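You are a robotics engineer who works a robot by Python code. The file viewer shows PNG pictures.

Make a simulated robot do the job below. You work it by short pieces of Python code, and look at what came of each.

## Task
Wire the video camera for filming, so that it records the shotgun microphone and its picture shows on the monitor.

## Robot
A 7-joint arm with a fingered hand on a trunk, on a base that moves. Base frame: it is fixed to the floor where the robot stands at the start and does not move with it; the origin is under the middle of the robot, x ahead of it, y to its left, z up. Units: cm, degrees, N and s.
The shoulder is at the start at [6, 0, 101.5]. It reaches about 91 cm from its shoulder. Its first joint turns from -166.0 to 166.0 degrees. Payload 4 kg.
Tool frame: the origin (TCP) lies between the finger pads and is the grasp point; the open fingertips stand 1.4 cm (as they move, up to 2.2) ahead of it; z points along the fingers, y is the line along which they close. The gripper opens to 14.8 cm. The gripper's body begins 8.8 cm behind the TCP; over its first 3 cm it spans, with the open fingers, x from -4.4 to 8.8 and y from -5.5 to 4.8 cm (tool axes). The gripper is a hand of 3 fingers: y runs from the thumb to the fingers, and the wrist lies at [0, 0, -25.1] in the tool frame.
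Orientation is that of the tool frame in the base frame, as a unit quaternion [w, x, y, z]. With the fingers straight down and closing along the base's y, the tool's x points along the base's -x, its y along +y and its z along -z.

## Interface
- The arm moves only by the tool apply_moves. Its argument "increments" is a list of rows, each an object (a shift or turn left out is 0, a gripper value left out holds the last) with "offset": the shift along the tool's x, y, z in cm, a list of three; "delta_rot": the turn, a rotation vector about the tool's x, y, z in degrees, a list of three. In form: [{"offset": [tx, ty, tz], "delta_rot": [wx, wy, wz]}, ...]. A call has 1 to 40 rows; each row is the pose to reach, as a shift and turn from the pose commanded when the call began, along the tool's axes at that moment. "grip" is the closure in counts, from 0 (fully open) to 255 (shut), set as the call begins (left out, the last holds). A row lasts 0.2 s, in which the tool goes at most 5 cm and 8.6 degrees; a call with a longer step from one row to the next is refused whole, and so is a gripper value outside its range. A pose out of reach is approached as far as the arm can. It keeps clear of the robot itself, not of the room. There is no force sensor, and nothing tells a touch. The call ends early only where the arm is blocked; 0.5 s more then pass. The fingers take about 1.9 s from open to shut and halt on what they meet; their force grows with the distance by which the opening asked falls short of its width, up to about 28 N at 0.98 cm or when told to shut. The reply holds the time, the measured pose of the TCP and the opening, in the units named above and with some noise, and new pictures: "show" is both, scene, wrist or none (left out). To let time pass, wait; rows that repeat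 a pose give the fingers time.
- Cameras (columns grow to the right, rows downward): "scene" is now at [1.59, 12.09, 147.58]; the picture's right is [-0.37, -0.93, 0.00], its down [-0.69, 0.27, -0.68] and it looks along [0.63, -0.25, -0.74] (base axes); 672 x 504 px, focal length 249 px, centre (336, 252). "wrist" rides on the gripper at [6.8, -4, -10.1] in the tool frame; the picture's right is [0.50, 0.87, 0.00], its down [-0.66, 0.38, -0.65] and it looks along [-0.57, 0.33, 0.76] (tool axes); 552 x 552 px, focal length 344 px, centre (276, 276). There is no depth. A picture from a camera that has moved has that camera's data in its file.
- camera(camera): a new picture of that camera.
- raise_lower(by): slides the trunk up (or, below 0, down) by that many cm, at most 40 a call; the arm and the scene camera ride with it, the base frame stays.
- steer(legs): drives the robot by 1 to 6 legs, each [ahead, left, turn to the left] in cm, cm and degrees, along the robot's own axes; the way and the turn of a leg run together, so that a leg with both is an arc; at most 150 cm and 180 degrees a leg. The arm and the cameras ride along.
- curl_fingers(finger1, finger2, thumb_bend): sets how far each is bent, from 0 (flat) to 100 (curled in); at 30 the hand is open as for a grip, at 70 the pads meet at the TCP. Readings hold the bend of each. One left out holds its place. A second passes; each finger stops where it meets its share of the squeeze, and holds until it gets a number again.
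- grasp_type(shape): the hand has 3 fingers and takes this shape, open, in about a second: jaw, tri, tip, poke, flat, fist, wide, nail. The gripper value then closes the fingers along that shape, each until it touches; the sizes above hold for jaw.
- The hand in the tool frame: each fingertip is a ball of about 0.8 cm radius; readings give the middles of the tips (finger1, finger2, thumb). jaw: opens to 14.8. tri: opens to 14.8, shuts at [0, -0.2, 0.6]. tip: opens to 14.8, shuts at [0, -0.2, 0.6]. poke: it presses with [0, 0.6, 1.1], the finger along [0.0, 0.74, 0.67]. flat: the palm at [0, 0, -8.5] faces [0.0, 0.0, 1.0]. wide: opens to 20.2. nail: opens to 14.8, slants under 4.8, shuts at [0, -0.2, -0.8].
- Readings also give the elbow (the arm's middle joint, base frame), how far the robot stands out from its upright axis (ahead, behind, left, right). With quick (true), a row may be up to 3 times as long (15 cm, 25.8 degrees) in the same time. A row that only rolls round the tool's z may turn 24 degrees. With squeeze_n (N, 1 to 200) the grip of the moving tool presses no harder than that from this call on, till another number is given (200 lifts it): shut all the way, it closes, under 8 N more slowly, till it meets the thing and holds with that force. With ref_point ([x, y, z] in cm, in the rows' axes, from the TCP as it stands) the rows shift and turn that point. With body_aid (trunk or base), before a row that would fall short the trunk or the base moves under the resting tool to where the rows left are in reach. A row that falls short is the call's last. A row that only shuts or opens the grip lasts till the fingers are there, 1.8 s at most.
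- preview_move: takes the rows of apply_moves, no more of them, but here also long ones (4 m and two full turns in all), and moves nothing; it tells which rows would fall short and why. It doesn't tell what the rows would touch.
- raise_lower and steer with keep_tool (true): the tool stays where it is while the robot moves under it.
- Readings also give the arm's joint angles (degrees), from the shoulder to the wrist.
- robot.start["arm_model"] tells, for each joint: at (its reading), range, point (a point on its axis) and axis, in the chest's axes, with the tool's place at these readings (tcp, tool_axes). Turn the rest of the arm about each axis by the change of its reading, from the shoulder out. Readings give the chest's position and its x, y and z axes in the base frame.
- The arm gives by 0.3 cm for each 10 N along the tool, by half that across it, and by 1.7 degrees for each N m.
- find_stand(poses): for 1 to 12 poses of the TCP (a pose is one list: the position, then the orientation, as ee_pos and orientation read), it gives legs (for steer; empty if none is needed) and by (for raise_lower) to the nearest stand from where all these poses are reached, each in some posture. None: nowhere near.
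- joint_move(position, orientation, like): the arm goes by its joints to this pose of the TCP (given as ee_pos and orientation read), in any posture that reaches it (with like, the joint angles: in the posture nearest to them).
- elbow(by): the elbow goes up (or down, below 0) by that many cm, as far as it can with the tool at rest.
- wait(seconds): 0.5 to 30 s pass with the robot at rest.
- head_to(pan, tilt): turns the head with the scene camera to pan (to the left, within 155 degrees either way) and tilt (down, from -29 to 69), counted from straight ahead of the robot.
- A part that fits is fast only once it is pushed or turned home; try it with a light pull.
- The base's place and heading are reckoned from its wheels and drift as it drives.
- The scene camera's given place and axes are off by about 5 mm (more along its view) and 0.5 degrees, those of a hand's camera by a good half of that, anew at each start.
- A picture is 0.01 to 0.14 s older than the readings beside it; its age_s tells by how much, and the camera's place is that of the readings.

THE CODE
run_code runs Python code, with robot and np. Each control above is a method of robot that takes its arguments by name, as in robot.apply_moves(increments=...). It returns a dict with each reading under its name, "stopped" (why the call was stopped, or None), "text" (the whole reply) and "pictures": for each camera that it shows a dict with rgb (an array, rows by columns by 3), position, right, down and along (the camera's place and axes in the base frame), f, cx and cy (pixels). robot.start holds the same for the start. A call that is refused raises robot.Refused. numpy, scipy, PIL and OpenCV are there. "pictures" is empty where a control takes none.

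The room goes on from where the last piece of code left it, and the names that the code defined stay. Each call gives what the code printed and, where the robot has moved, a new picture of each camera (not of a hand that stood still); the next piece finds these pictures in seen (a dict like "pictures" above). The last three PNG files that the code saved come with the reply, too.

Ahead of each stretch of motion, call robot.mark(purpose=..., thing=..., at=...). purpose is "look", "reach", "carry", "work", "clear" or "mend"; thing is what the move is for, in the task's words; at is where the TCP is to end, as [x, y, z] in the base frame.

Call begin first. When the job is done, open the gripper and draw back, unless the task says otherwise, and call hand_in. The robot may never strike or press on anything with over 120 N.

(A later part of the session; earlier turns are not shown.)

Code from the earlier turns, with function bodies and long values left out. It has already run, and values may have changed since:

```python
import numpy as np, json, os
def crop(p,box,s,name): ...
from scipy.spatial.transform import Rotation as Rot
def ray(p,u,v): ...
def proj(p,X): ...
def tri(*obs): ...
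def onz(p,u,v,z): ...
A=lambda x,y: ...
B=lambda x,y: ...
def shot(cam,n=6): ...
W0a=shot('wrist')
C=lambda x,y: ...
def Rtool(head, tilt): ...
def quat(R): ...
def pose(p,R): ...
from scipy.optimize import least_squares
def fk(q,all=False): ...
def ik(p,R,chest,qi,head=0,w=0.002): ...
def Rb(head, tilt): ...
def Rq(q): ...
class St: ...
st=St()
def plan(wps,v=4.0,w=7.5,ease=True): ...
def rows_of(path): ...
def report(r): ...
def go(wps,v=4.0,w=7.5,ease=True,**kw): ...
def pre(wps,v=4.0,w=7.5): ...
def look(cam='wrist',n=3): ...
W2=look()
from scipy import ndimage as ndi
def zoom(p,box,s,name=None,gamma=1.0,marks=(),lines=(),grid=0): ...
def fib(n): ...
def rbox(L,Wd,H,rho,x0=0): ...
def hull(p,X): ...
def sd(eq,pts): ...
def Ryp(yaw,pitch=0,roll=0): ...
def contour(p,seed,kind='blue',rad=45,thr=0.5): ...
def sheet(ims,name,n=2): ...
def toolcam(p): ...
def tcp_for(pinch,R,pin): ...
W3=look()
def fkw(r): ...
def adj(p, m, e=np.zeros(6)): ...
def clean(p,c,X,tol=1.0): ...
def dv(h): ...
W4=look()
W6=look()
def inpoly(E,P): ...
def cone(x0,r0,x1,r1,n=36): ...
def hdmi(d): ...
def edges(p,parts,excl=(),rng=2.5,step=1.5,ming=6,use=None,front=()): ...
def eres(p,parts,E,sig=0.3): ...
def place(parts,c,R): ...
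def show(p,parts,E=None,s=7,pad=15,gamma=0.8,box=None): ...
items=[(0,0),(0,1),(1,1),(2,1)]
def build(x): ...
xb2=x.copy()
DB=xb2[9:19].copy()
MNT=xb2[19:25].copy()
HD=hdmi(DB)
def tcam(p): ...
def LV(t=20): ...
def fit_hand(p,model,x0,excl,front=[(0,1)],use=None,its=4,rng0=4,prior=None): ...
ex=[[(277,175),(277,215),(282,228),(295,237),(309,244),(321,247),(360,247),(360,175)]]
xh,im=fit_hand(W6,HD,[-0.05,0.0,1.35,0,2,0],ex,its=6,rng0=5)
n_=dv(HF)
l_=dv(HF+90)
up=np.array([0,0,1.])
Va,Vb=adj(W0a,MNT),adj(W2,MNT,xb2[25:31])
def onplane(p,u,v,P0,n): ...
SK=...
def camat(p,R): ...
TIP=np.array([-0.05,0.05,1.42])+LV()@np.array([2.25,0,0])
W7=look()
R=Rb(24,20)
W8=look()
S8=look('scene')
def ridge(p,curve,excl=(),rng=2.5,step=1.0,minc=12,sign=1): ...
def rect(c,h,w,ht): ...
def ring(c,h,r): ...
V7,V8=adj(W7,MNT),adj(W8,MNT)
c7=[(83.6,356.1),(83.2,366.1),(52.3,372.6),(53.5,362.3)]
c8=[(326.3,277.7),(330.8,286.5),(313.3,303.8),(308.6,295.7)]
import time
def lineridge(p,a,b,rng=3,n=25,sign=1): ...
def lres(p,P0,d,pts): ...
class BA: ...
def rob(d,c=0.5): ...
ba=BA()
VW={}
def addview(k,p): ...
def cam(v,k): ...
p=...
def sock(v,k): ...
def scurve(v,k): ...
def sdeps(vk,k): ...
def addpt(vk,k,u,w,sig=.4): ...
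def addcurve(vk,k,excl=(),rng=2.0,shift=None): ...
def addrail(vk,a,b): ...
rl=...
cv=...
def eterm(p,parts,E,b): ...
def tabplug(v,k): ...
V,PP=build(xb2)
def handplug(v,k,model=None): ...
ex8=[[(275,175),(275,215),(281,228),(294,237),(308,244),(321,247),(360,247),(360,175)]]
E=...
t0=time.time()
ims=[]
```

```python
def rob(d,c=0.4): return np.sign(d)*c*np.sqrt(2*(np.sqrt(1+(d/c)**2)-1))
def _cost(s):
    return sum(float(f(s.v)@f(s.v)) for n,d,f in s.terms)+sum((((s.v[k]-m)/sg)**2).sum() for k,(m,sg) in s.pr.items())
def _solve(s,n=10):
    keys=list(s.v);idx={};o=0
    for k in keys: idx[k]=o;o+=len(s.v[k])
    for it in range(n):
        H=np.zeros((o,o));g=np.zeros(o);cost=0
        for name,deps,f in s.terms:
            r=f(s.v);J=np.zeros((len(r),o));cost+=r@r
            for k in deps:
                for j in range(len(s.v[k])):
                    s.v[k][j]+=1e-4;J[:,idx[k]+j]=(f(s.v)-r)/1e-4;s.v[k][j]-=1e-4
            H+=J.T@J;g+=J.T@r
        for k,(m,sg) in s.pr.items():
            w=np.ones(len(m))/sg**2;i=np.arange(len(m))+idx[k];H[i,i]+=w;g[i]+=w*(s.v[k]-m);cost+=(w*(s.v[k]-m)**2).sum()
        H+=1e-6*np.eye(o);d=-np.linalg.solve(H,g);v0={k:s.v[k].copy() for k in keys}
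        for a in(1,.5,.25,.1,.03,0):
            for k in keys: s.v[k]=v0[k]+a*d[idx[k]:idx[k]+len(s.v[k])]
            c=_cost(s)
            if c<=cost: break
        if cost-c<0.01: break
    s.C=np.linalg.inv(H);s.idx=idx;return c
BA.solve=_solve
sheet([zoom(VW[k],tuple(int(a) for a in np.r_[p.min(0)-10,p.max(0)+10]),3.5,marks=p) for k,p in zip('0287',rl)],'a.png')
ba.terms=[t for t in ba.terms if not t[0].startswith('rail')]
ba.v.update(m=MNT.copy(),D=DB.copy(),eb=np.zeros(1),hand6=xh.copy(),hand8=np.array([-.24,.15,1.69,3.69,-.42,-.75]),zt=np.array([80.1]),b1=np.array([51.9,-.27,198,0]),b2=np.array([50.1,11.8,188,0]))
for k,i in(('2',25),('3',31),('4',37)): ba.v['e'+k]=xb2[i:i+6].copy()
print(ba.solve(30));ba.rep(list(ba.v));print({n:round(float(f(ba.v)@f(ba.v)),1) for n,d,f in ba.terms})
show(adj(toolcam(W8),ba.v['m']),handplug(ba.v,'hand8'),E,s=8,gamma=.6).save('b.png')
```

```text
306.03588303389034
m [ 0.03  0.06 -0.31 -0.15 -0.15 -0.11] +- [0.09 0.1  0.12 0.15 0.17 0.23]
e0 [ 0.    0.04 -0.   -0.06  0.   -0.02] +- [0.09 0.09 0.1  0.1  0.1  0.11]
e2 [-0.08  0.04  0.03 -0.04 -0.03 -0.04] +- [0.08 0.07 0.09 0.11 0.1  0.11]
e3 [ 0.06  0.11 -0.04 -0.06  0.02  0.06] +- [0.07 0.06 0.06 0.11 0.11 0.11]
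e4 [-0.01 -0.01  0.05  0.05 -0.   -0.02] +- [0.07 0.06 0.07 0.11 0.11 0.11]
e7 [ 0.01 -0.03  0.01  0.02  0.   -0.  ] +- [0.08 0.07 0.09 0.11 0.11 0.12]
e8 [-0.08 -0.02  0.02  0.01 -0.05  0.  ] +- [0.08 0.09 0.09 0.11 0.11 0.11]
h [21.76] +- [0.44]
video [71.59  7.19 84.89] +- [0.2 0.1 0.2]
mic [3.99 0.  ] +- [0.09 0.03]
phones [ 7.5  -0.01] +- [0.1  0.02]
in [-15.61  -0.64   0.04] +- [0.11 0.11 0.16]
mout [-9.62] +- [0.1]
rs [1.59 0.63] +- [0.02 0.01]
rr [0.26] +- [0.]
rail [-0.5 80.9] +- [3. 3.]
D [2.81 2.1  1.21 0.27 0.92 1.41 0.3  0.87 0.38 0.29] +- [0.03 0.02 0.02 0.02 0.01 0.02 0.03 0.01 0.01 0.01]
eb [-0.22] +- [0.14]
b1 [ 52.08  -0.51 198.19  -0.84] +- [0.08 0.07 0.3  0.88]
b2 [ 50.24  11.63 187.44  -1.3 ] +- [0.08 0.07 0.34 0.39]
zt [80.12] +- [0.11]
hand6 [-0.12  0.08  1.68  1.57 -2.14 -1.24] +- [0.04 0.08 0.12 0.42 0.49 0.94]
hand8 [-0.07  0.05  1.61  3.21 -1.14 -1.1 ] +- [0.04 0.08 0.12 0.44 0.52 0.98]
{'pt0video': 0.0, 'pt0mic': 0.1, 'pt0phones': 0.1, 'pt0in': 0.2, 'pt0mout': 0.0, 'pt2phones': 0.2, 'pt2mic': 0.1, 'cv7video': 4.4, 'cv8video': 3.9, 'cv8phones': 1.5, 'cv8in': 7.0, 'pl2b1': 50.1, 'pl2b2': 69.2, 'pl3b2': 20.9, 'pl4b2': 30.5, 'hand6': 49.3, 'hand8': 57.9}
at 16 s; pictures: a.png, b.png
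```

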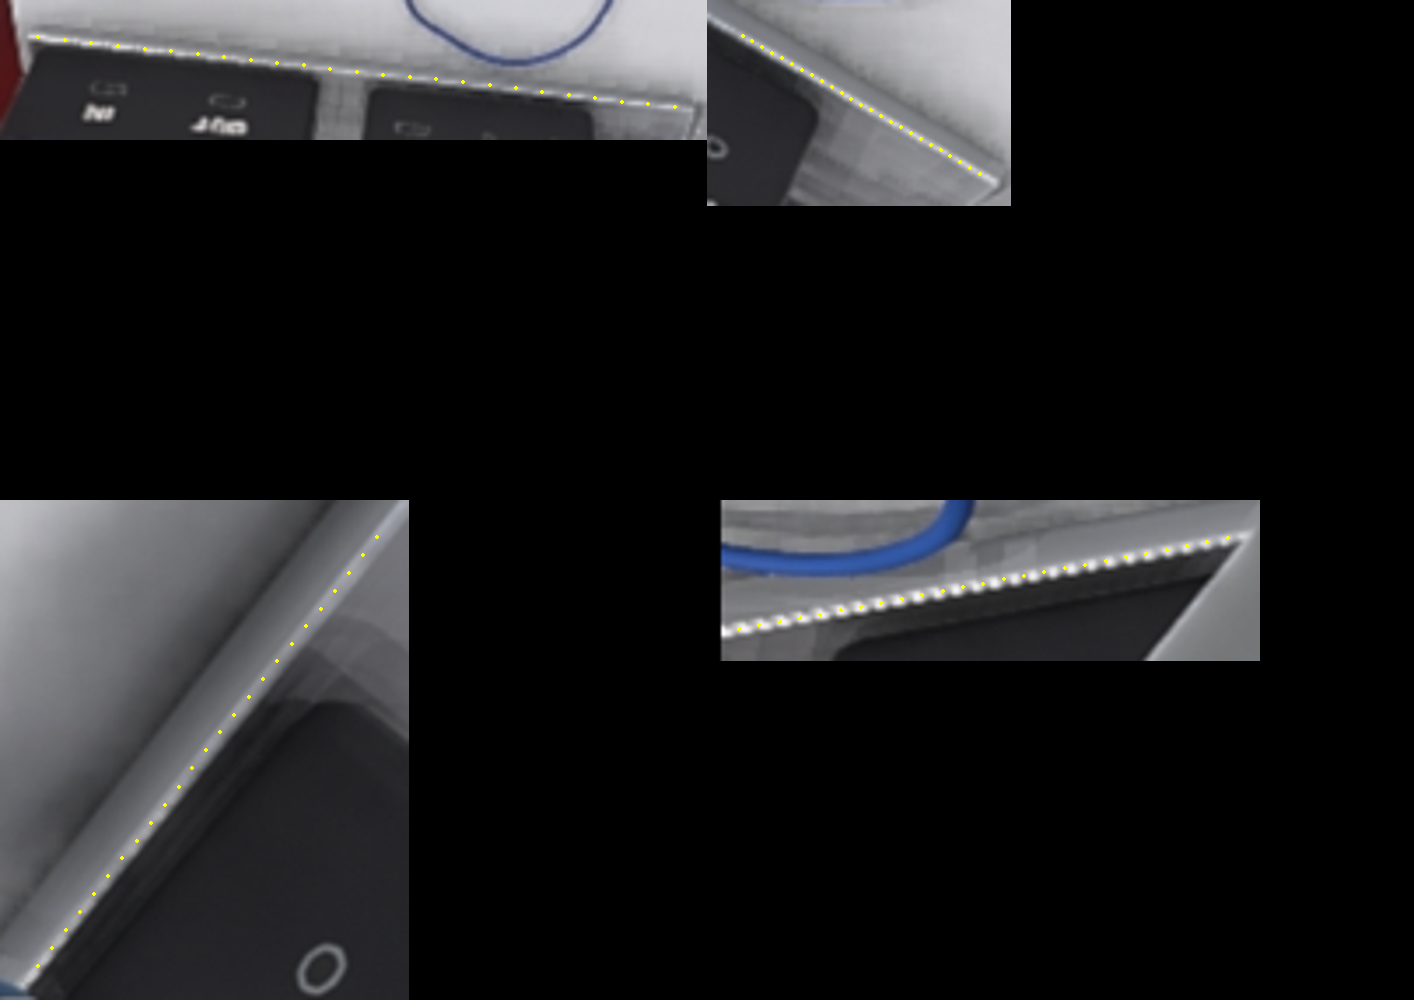

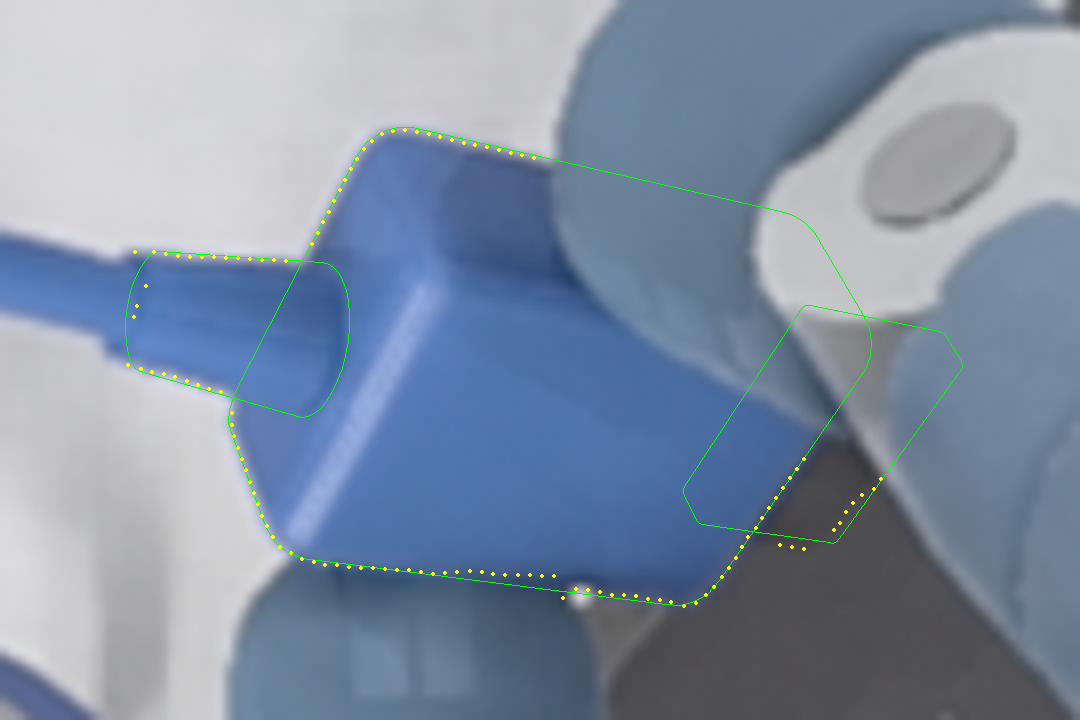

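```python
def toolpose(v,vk):
    c=cam(v,vk);t=adj(toolcam(c),v['m'])
    R=np.array([c['right'],c['down'],c['along']]).T@np.array([t['right'],t['down'],t['along']])
    return c['position']-R@t['position'],R
def plugworld(v,vk,hk,tip):
    p,R=toolpose(v,vk);Rp=R@LV()@Ryp(*v[hk][3:]);return p+R@v[hk][:3]+Rp@[tip,0,0],Rp
def gap(v,vk,hk,k,tip):
    t,Rp=plugworld(v,vk,hk,tip);Rf=Ryp(v['h'][0]);e=Rot.from_matrix(Rf.T@Rp).as_euler('ZYX',degrees=True)*[1,-1,1]
    return np.r_[Rf.T@(t-sock(v,k)),e]
def gapsig(vk,hk,k,tip):
    g0=gap(ba.v,vk,hk,k,tip);J=np.zeros((6,len(ba.C)))
    for kk in ba.idx:
        for j in range(len(ba.v[kk])):
            ba.v[kk][j]+=1e-4;J[:,ba.idx[kk]+j]=(gap(ba.v,vk,hk,k,tip)-g0)/1e-4;ba.v[kk][j]-=1e-4
    print('tip rel. socket (in, left, up | yaw, pitch, roll)',g0,'+-',np.sqrt(np.diag(J@ba.C@J.T)));return g0
def align(g0,hk,tip,want,rotw=(1,1,1)):
    # new commanded pose that puts the tip at 'want' in the socket frame
    Rf=Ryp(ba.v['h'][0]);tt=ba.v[hk][:3]+LV()@Ryp(*ba.v[hk][3:])@[tip,0,0]
    Rn=Rf@Ryp(*(g0[3:]*rotw)).T@Rf.T@st.R
    return st.p+st.R@tt+Rf@(np.array(want)-g0[:3])-Rn@tt,Rn
g0=gapsig('8','hand8','video',2.3);print('true-cmd',toolpose(ba.v,'8')[0]-st.p)
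p,R=align(g0,'hand8',2.3,[-0.7,0,0],(1,.5,.5));print(p)
r=go([(p,R)],v=1.2)
W9=look()
zoom(W9,(230,60,500,320),4.5,'c.png',gamma=0.6,grid=20)
```

```text
tip rel. socket (in, left, up | yaw, pitch, roll) [-2.56  3.06 -0.02  5.47 -1.17 -1.21] +- [0.17 0.13 0.14 0.5  0.53 0.99]
true-cmd [-0.08  0.22 -0.03]
[68.29  5.71 86.44]
t 17.3 stopped None ee [68.4, 5.73, 86.35] err [ 0.11  0.02 -0.09] rot err [-0.18 -0.23  0.15]
  q [-14.4, 42.5, -18.0, 81.8, 28.4, 40.2, -34.8] bend [64.0, 63.0, 100.0] tips [[1.56, 0.04, 1.11], [-1.72, 0.06, 1.12], [-0.06, 2.81, -3.85]] chest [-0.04, 0.06, 101.48]
at 18 s; pictures: scene, wrist, c.png
```

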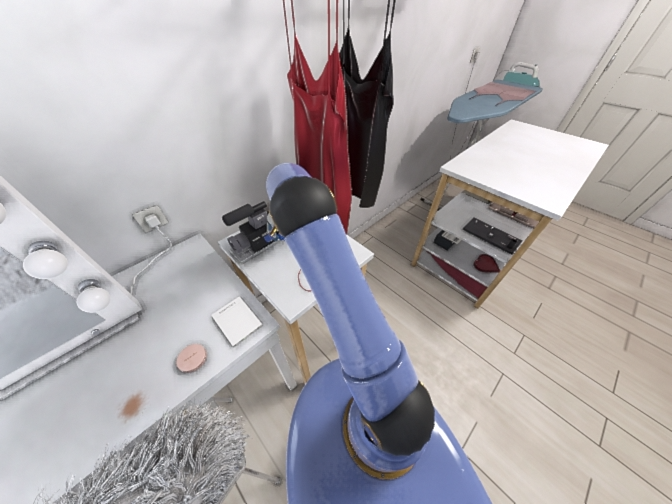

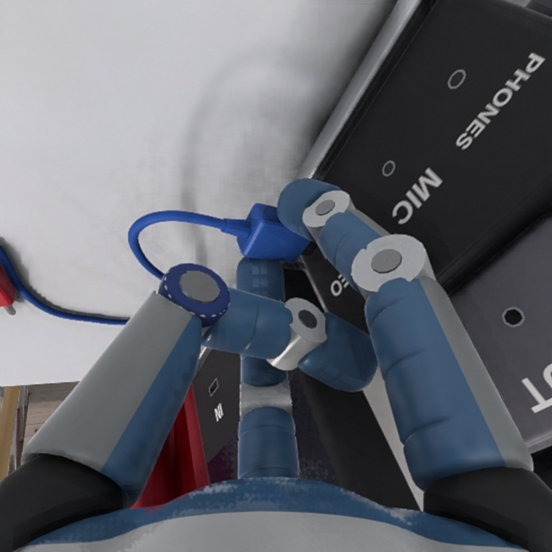

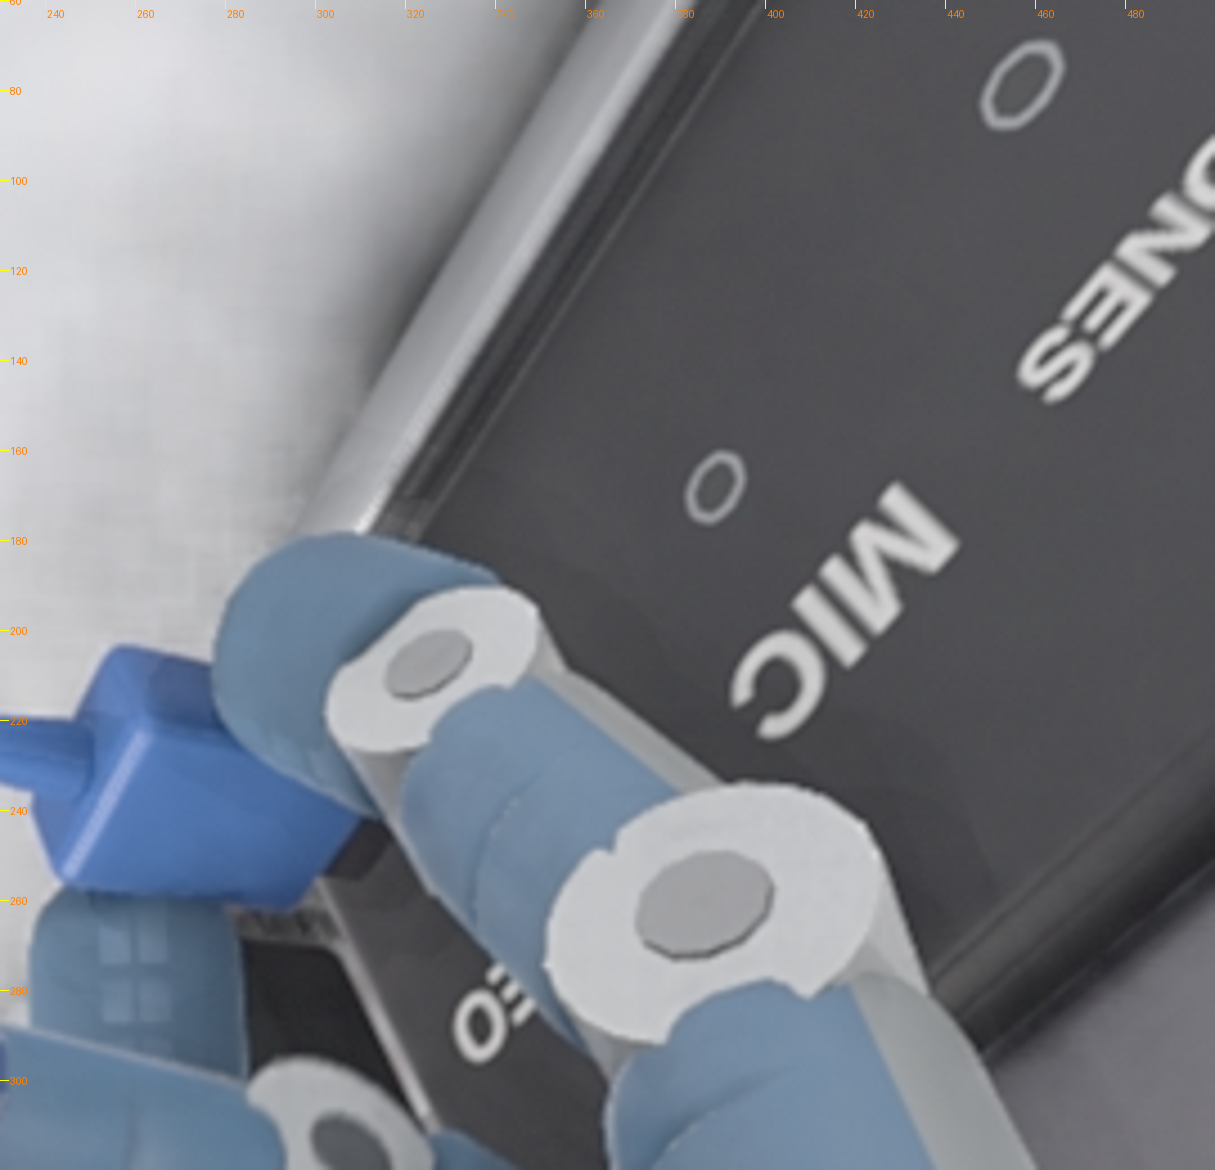

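```python
addview('9',W9)
ba.par('out',[4,6.3,0.8],[0.1,3,3])
sheet([zoom(W9,(495,298,535,338),12,gamma=.6,grid=5),zoom(W9,(195,365,235,405),12,gamma=.6,grid=5),zoom(W9,(320,268,360,308),12,gamma=.6,grid=5),zoom(W0a,(250,302,290,342),12,gamma=.8,grid=5)],'a.png')
addcurve('9','phones',shift=(457,78.7));addcurve('9','mic',shift=(389,168));addcurve('9','in',shift=(213.3,386),rng=1.5)
addpt('9','out',513.7,317.2,.7);addpt('0','out',265.1,317.6,.6)
# the O of VIDEO as a further mark on the face
ba.par('O',[-1.1,1.4],1);ba.par('Or',[.25,.3],.2)
def ocurve(v):
    a=np.linspace(0,2*np.pi,40,endpoint=False);l=dv(v['h'][0]+90);return v['video']+(v['O'][0]+v['Or'][0]*np.cos(a))[:,None]*l+(v['O'][1]+v['Or'][1]*np.sin(a))[:,None]*up
Oc=onplane(cam(ba.v,'7'),43.3,401,ba.v['video'],n_)-ba.v['video'];ba.v['O']=np.array([Oc@l_,Oc[2]]);print(ba.v['O'])
def addO(vk,shift,excl=()):
    c=cam(ba.v,vk);d=np.array(shift)-proj(c,ocurve(ba.v)).mean(0);c=dict(c,cx=c['cx']+d[0],cy=c['cy']+d[1]);pts=ridge(c,ocurve(ba.v),excl,2.5);w=min(1,np.sqrt(12/len(pts)))/0.25
    ba.terms.append(('O'+vk,['m','e'+vk,'h','video','O','Or'],lambda v:rob(sd(hull(cam(v,vk),ocurve(v))[1],pts))*w));return pts
o7=addO('7',(43.3,401));o9=addO('9',(336.7,288))
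def addhand(k,W,x0,e,mid=None,front=[(0,1)],sigmid=.06):
    ba.par(k,x0,[1,1,1,20,20,20]);V=adj(toolcam(W),ba.v['m'])
    for rng in(4,3,2):
        E=edges(V,handplug(ba.v,k),e,rng=rng,front=front,ming=4)
        ba.v[k]=least_squares(lambda x:np.r_[eterm(V,handplug({**ba.v,k:x},k),E,ba.v['eb'][0]),(x-x0)/[1,1,1,20,20,20]],ba.v[k],max_nfev=20).x
    E=edges(V,handplug(ba.v,k),e,rng=1.8,front=front,ming=4)
    ba.terms=[t for t in ba.terms if t[0]!=k]
    ba.terms.append((k,['m','D','eb',k],lambda v:np.r_[eterm(adj(toolcam(W),v['m']),handplug(v,k),E,v['eb'][0]),[] if mid is None else (v[k][0]-mid)/sigmid]));return E
exf2=[[(246,253),(284,256),(284,266),(246,266)]]
E9=addhand('hand9',W9,ba.v['hand8'].copy(),ex8+exf2,-0.07)
ba.pr['D']=(np.array([2.8,2.1,1.2,.27,.9,1.39,.4,.87,.38,.29]),np.array([.01,.01,.01,.1,.02,.03,.1,.1,.1,.1]))
print(ba.solve(20));ba.rep(['m','e9','h','video','mic','phones','in','out','O','rs','D','eb','hand8','hand9']);print({n:round(float(f(ba.v)@f(ba.v)),1) for n,d,f in ba.terms})
g0=gapsig('9','hand9','video',2.3);print('true-cmd',toolpose(ba.v,'9')[0]-st.p)
c=cam(ba.v,'9');t=adj(toolcam(W9),ba.v['m'])
zoom(W9,(220,190,360,310),9,'b.png',gamma=.6,lines=[hull(t,X)[0] for X in handplug(ba.v,'hand9')]+[hull(c,scurve(ba.v,'video'))[0],hull(c,ocurve(ba.v))[0]],marks=np.r_[np.concatenate(E9),o9])
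```

```text
[-1.1  1.9]
364.33177288889146
m [ 0.06  0.04 -0.3  -0.19 -0.16 -0.21] +- [0.07 0.09 0.1  0.14 0.16 0.2 ]
e9 [ 0.01  0.07  0.06 -0.06 -0.02 -0.02] +- [0.06 0.07 0.07 0.1  0.1  0.09]
h [21.95] +- [0.35]
video [71.79  7.24 84.74] +- [0.14 0.08 0.17]
mic [4.06 0.  ] +- [0.04 0.01]
phones [ 7.6 -0. ] +- [0.07 0.02]
in [-15.58  -0.53  -0.11] +- [0.1  0.08 0.12]
out [3.79 7.07 0.35] +- [0.06 0.08 0.16]
O [-1.09  1.93] +- [0.01 0.02]
rs [1.61 0.64] +- [0.02 0.01]
D [2.8  2.09 1.21 0.26 0.9  1.41 0.32 0.87 0.38 0.29] +- [0.01 0.01 0.01 0.01 0.01 0.01 0.03 0.01 0.01 0.01]
eb [-0.18] +- [0.09]
hand8 [-0.06  0.07  1.63  3.33 -1.09 -1.16] +- [0.04 0.07 0.12 0.42 0.49 0.95]
hand9 [-0.08  0.07  1.63  1.99 -1.76 -3.22] +- [0.04 0.06 0.12 0.41 0.5  0.92]
{'pt0video': 0.6, 'pt0mic': 0.2, 'pt0phones': 0.4, 'pt0in': 0.1, 'pt0mout': 0.1, 'pt2phones': 0.2, 'pt2mic': 0.1, 'cv7video': 4.5, 'cv8video': 4.0, 'cv8phones': 1.5, 'cv8in': 7.2, 'pl2b1': 53.0, 'pl2b2': 73.3, 'pl3b2': 19.7, 'pl4b2': 30.1, 'hand6': 47.9, 'hand8': 55.7, 'cv9phones': 3.3, 'cv9mic': 2.0, 'cv9in': 7.7, 'pt9out': 0.0, 'pt0out': 1.5, 'O7': 1.3, 'O9': 0.7, 'hand9': 30.0}
tip rel. socket (in, left, up | yaw, pitch, roll) [-0.87 -0.13  0.12 -1.17 -1.1  -2.87] +- [0.1  0.07 0.09 0.42 0.51 0.92]
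true-cmd [-0.05  0.13 -0.03]
at 18 s; pictures: a.png, b.png
```

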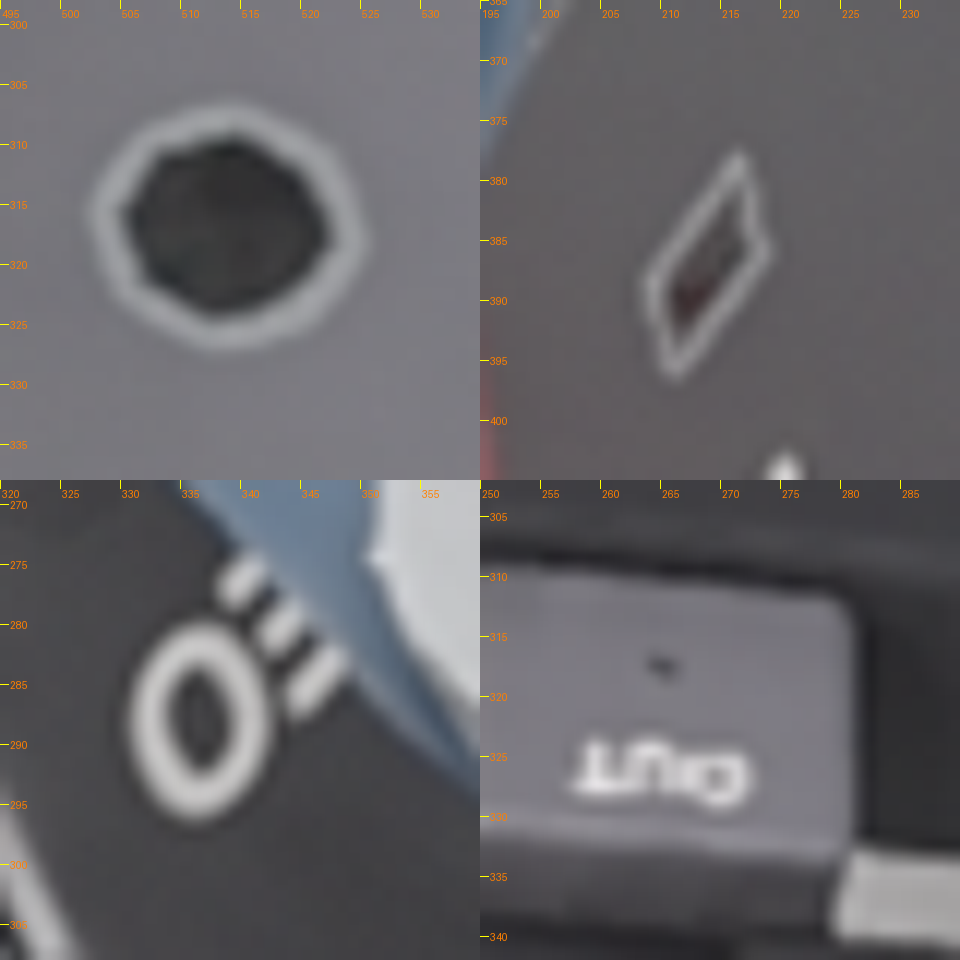

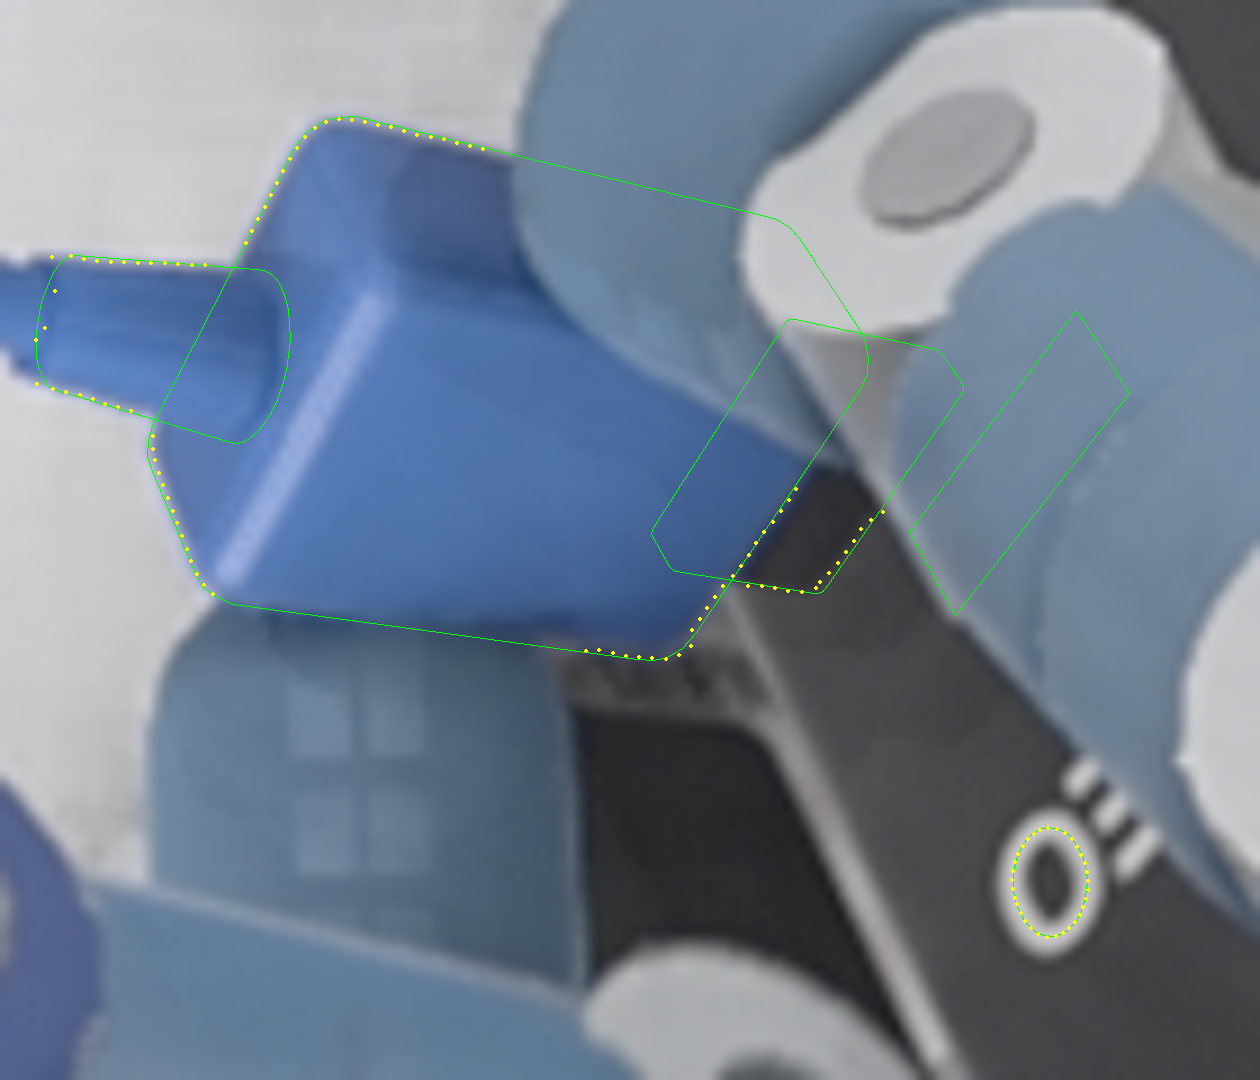

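```python
ba.pr['mic']=(np.array([4.,0]),np.array([.02,.02]));ba.pr['phones']=(np.array([7.5,0]),np.array([.025,.02]));ba.pr['out']=(np.array([3.75,7.0,.4]),np.array([.05,.1,1]))
print(ba.solve(20));ba.rep(['m','h','video','mic','phones','in','out','O','rs','D','eb','hand8','hand9'])
g0=gapsig('9','hand9','video',2.3)
p,R=align(g0,'hand9',2.3,[-0.1,0,0],(.5,.5,.5));print(p-st.p)
robot.mark(purpose='work',thing='video cable plug into the camera VIDEO socket',at=[float(a) for a in p+1.2*n_])
r=go([(p,R)],v=0.5)
W10=look()
def snap(W,hk,k,name='b.png',box=(220,190,360,310),s=9,vk=None,E=None):
    t=adj(toolcam(W),ba.v['m']);L=[hull(t,X)[0] for X in PLUG(ba.v,hk)]
    if vk: L.append(hull(cam(ba.v,vk),scurve(ba.v,k))[0])
    a=zoom(W,box,s*.6,gamma=.55,lines=L);b=zoom(W,box,s*.6,gamma=.55);sheet([a,b],name)
PLUG=handplug
def reg(vk,W,keys=('phones','mic','in'),O=True):
    addview(vk,W);c=cam(ba.v,vk)
    for k in keys:
        cur=scurve(ba.v,k);u=proj(c,cur).mean(0);best=None
        img=np.asarray(W['rgb'],float).mean(2);h=hull(c,cur)[0]
        s_=np.r_[0,np.cumsum(np.linalg.norm(np.diff(h,axis=0),axis=1))];t=np.linspace(0,s_[-1],60);P=np.c_[np.interp(t,s_,h[:,0]),np.interp(t,s_,h[:,1])]
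        hp=img-ndi.median_filter(img,9)
        for dx in np.arange(-9,9.1,.5):
            for dy in np.arange(-9,9.1,.5):
                val=np.percentile(ndi.map_coordinates(hp,[P[:,1]+dy-.5,P[:,0]+dx-.5],order=1),30)
                if best is None or val>best[0]: best=(val,dx,dy)
        print(' ',k,u,np.round(best,1))
        if best[0]>5: addcurve(vk,k,shift=proj(c,sock(ba.v,k))+best[1:],rng=1.75)
reg('10',W10)
E10=addhand('hand10',W10,ba.v['hand9'].copy(),ex8+exf2,-0.07)
print(ba.solve(10));ba.rep(['hand10']);g0=gapsig('10','hand10','video',2.3);snap(W10,'hand10','video',vk='10',box=(260,215,350,305),s=13)
```

```text
358.92679358354786
m [ 0.05  0.05 -0.28 -0.16 -0.12 -0.23] +- [0.08 0.09 0.1  0.13 0.16 0.19]
h [21.93] +- [0.33]
video [71.61  7.26 84.85] +- [0.08 0.08 0.14]
mic [4.   0.01] +- [0.01 0.01]
phones [ 7.51 -0.  ] +- [0.02 0.02]
in [-15.59  -0.61   0.  ] +- [0.1  0.07 0.09]
out [3.71 6.97 0.42] +- [0.04 0.04 0.12]
O [-1.08  1.91] +- [0.01 0.01]
rs [1.59 0.63] +- [0.01 0.01]
D [2.8  2.09 1.21 0.26 0.9  1.41 0.32 0.87 0.38 0.29] +- [0.01 0.01 0.01 0.01 0.01 0.01 0.03 0.01 0.01 0.01]
eb [-0.18] +- [0.09]
hand8 [-0.07  0.08  1.63  3.37 -1.11 -1.14] +- [0.04 0.07 0.12 0.42 0.49 0.95]
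hand9 [-0.09  0.08  1.63  2.02 -1.78 -3.21] +- [0.04 0.07 0.12 0.41 0.5  0.92]
tip rel. socket (in, left, up | yaw, pitch, roll) [-0.75 -0.21  0.01 -1.1  -1.13 -2.85] +- [0.05 0.04 0.05 0.41 0.51 0.92]
[ 0.53  0.37 -0.04]
t 18.6 stopped None ee [68.94, 6.04, 86.38] err [ 0.12 -0.04 -0.02] rot err [ 0.09 -0.05  0.12]
  q [-12.8, 43.4, -16.6, 79.6, 29.5, 41.6, -35.7] bend [64.0, 63.0, 100.0] tips [[1.56, 0.04, 1.11], [-1.72, 0.06, 1.12], [-0.06, 2.81, -3.85]] chest [-0.04, 0.06, 101.48]
  phones [435.54  67.78] [65.9  0.   4. ]
  mic [370.95 160.95] [58.6  0.   3. ]
  in [202.51 392.58] [33.1 -0.5  1.5]
416.6098518878897
hand10 [-0.09  0.1   1.65  3.27 -0.59 -0.79] +- [0.03 0.06 0.1  0.41 0.5  0.94]
tip rel. socket (in, left, up | yaw, pitch, roll) [ 0.05 -0.02  0.12  0.64  0.46  1.22] +- [0.05 0.04 0.05 0.39 0.52 0.94]
at 19 s; pictures: scene, wrist, b.png
```

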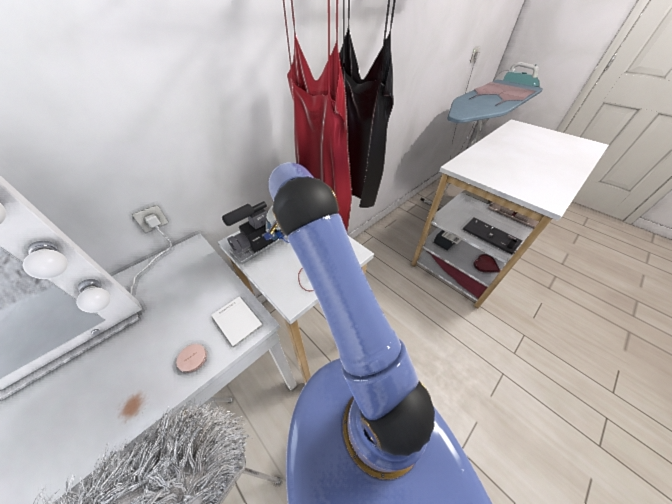

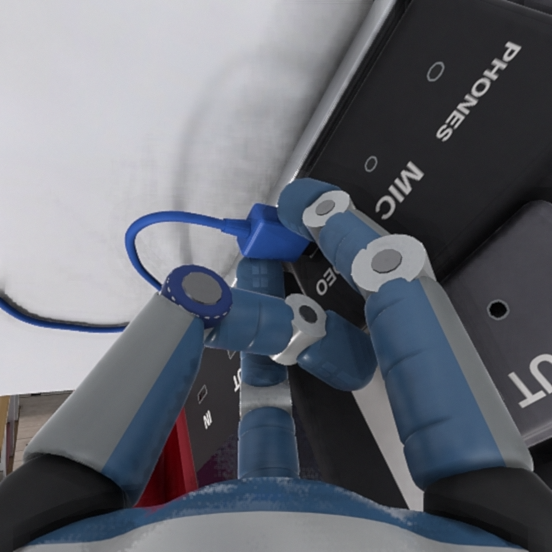

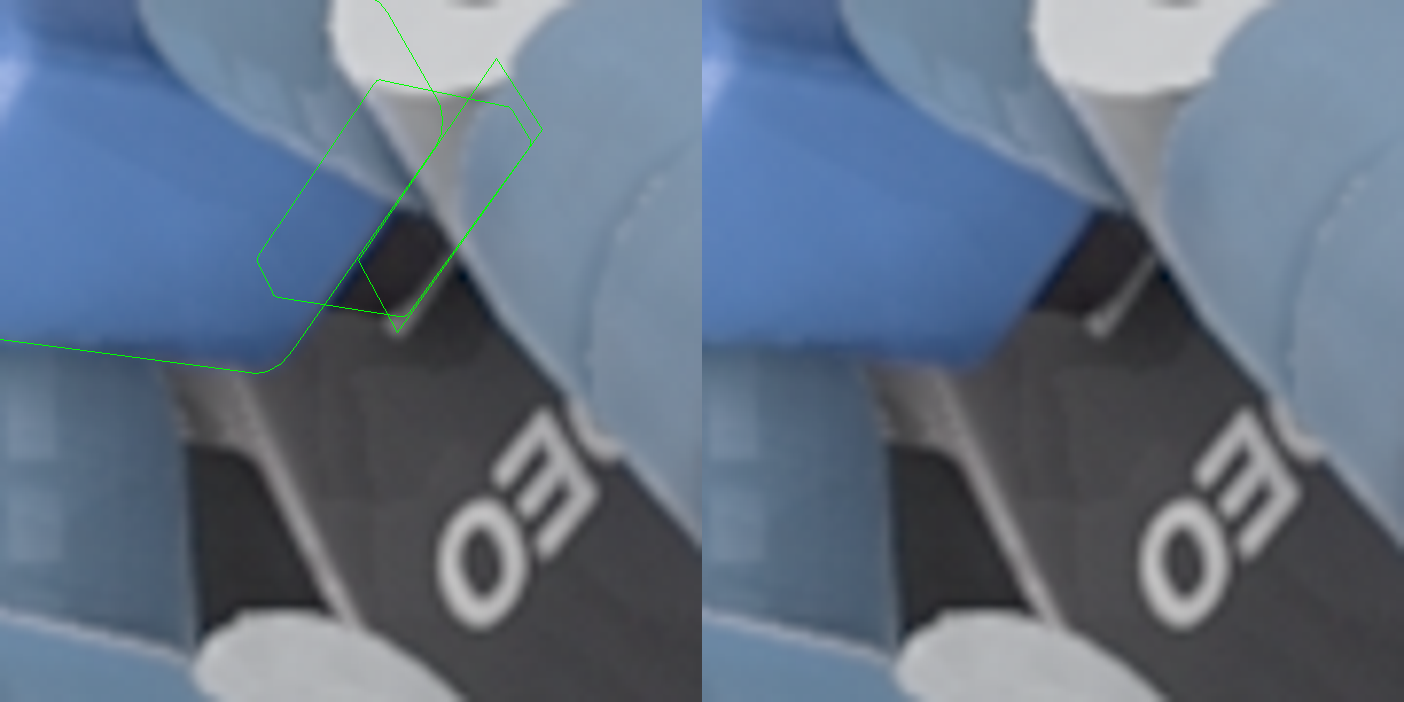

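```python
HF=ba.v['h'][0];n_=dv(HF);l_=dv(HF+90)
r=go([(st.p-0.07*up,st.R),(st.p-0.07*up+0.5*n_,st.R)],v=0.25,ease=False)
W11=look();reg('11',W11)
E=addhand('hand11',W11,ba.v['hand10'].copy(),ex8+exf2,np.mean(np.array(r['fingertips'])[:2,0]))
print(ba.solve(10));ba.rep(['hand11']);g0=gapsig('11','hand11','video',2.3);snap(W11,'hand11','video',vk='11',box=(260,215,350,305),s=13)
```

```text
t 19.6 stopped None ee [69.38, 6.25, 86.23] err [ 0.1  -0.02 -0.1 ] rot err [ 0.02 -0.14  0.1 ]
  q [-12.9, 44.3, -16.7, 78.2, 29.4, 42.1, -35.2] bend [65.0, 64.0, 100.0] tips [[1.56, -0.13, 1.02], [-1.7, 0.02, 1.16], [-0.06, 2.81, -3.85]] chest [-0.07, 0.06, 101.48]
  phones [433.87  67.01] [62.4 -3.5  0.5]
  mic [367.72 162.49] [55.7 -3.   0.5]
  in [197.91 396.26] [32.  -1.  -0.5]
462.3073848771135
hand11 [-0.11 -0.1   1.6   3.83 -0.5  -0.86] +- [0.03 0.06 0.12 0.41 0.48 0.96]
tip rel. socket (in, left, up | yaw, pitch, roll) [ 0.25 -0.01 -0.03  1.29  0.62  1.1 ] +- [0.05 0.04 0.05 0.38 0.5  0.96]
at 20 s; pictures: scene, wrist, b.png
```

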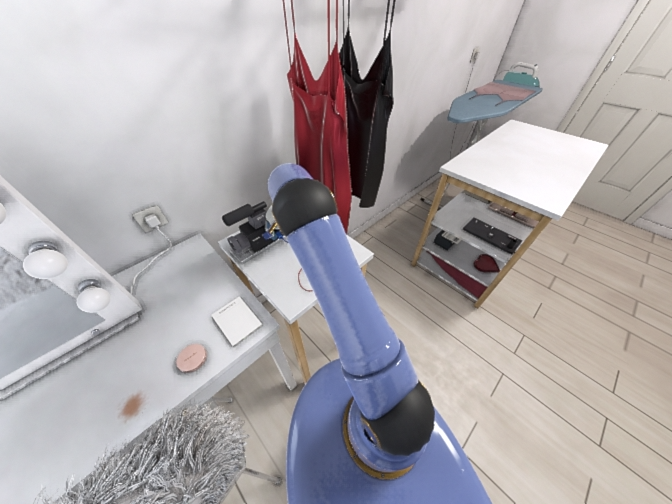

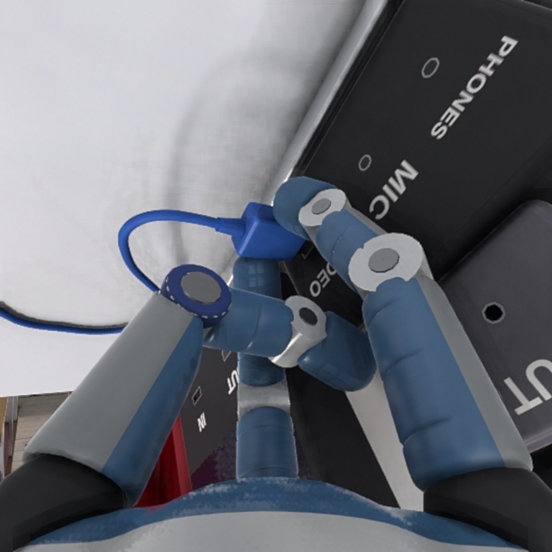

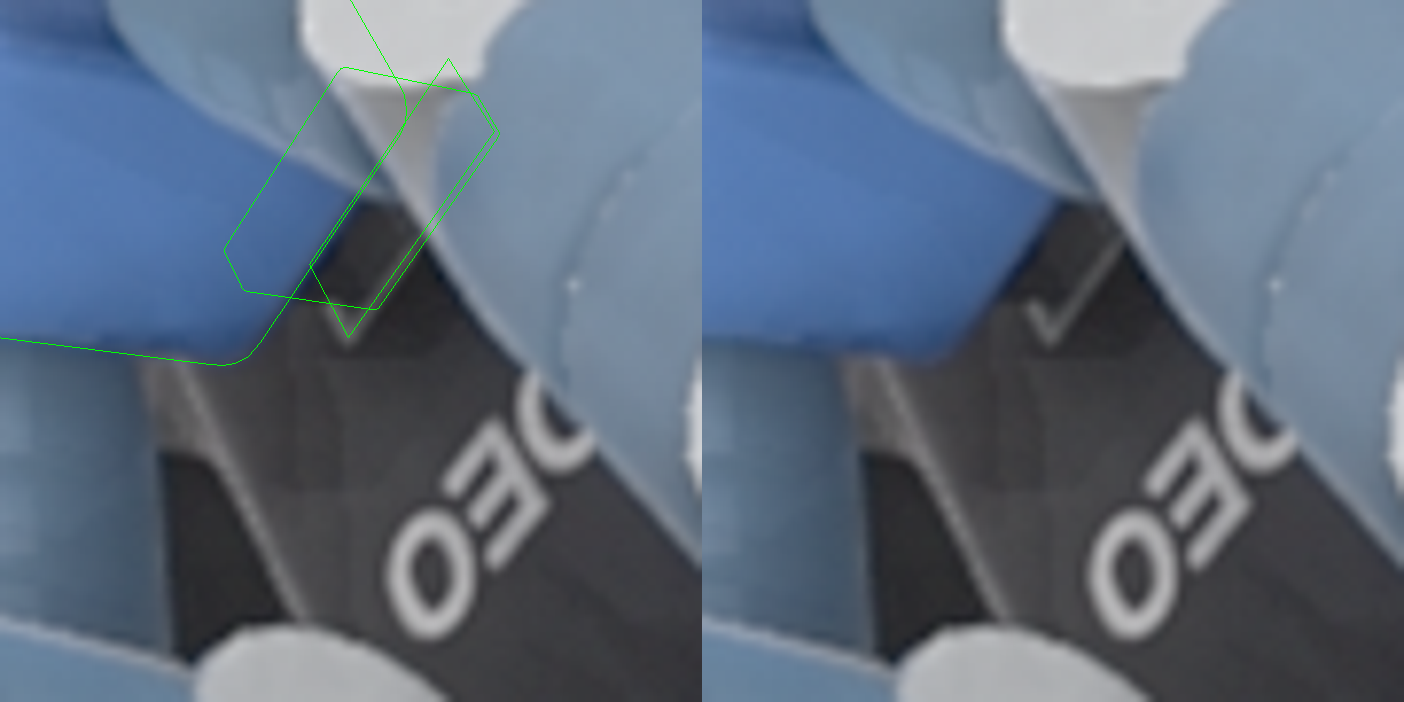

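```python
def shiftpoly(P,d): return [[(a+d[0],b+d[1]) for a,b in q] for q in P]
def tipshift(r,ref=(1.56,0.04,1.11)):
    t=adj(toolcam(W9),ba.v['m']);return proj(t,r['fingertips'][0])-proj(t,ref)
def midtip(r): return np.mean(np.array(r['fingertips'])[:2],0)
def check(vk,k,prev,keys=('phones','mic','in'),tip=2.3,box=(240,205,340,305),s=12):
    W=look();globals()['W'+vk]=W;reg(vk,W,keys);x0=ba.v[prev].copy()
    x0[:3]+=midtip(st.r)-st.mid;st.mid=midtip(st.r)
    E=addhand('hand'+vk,W,x0,shiftpoly(ex8+exf2,tipshift(st.r)),st.mid[0])
    ba.solve(6);ba.rep(['hand'+vk]);g=gapsig(vk,'hand'+vk,k,tip);print('true-cmd (in,left,up)',Ryp(HF).T@(toolpose(ba.v,vk)[0]-st.p));snap(W,'hand'+vk,k,vk=vk,box=box,s=s);return g
st.mid=midtip(st.r)
r=go([(st.p+0.9*n_,st.R)],v=0.3,ease=False)
g0=check('12','video','hand11')
```

```text
t 20.5 stopped None ee [70.27, 6.53, 86.39] err [ 0.15 -0.07  0.06] rot err [-0.19 -0.02  0.23]
  q [-13.0, 45.8, -16.9, 75.3, 29.0, 43.4, -34.1] bend [66.0, 65.0, 100.0] tips [[1.53, -0.35, 1.06], [-1.64, -0.02, 1.12], [-0.06, 2.81, -3.85]] chest [-0.06, 0.06, 101.47]
  phones [409.52  58.28] [61.4  2.5 -4.5]
  mic [345.75 157.21] [54.5  1.5 -3. ]
  in [184.52 396.09] [ 0.4  8.5 -4. ]
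hand12 [-0.5  -0.03  2.28  7.44  0.19  7.61] +- [0.03 0.06 0.11 0.49 0.57 0.97]
tip rel. socket (in, left, up | yaw, pitch, roll) [ 1.39 -0.36 -0.53  4.58  1.44  9.42] +- [0.05 0.04 0.06 0.47 0.58 0.97]
true-cmd (in,left,up) [0.01 0.04 0.11]
at 20 s; pictures: scene, wrist, b.png
```

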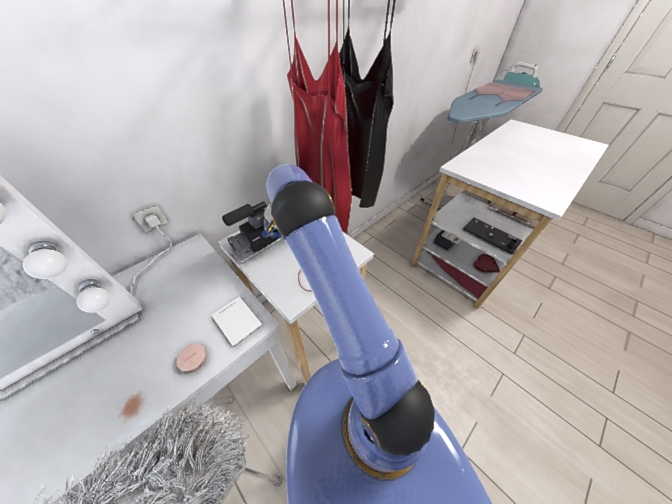

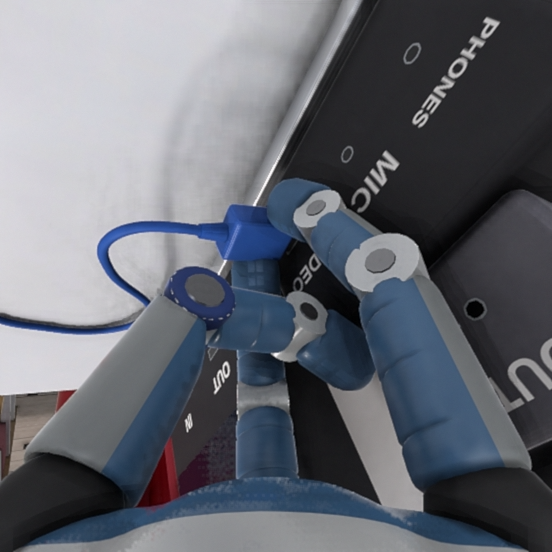

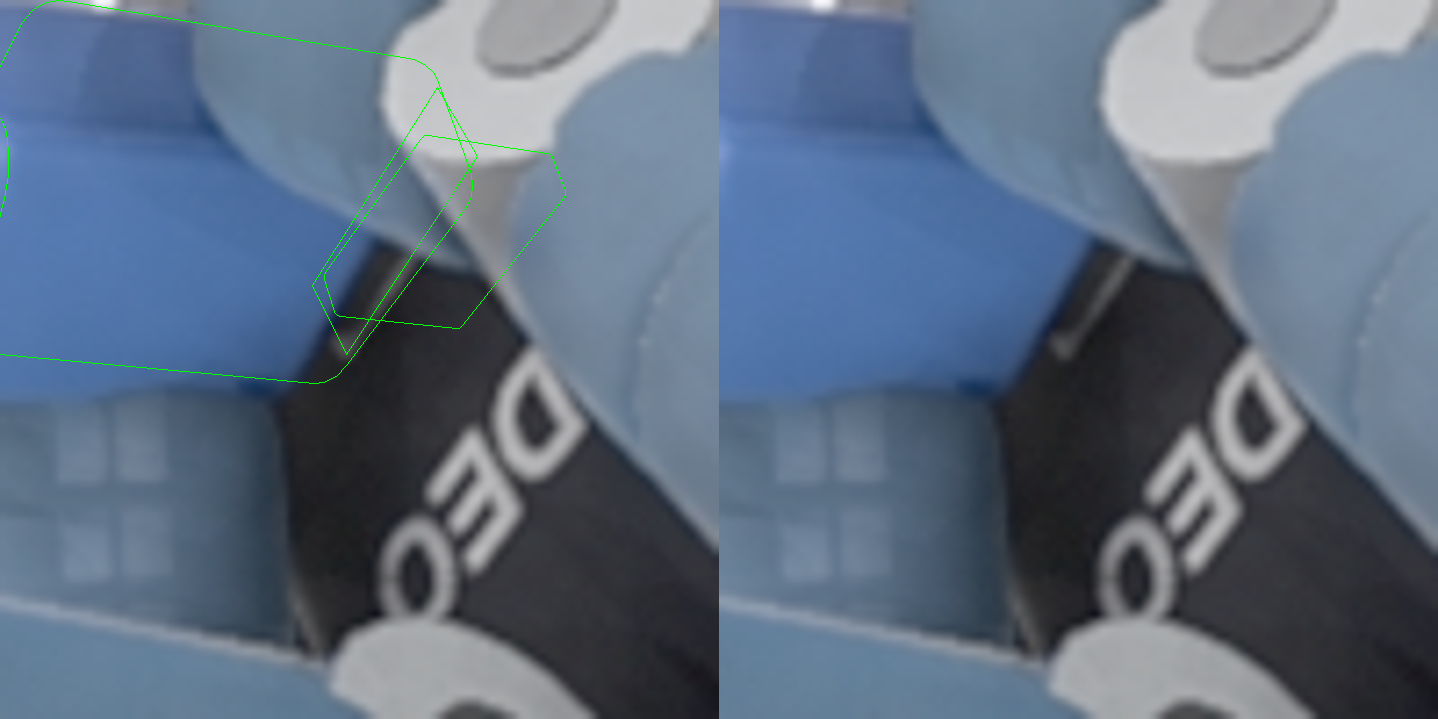

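```python
ba.terms=[t for t in ba.terms if t[0]!='hand12']
zoom(W12,(180,170,340,300),8,'a.png',gamma=.65,grid=10)
zoom(W11,(180,170,340,300),8,'b.png',gamma=.65,grid=10)
```

```text
at 20 s; pictures: a.png, b.png
```

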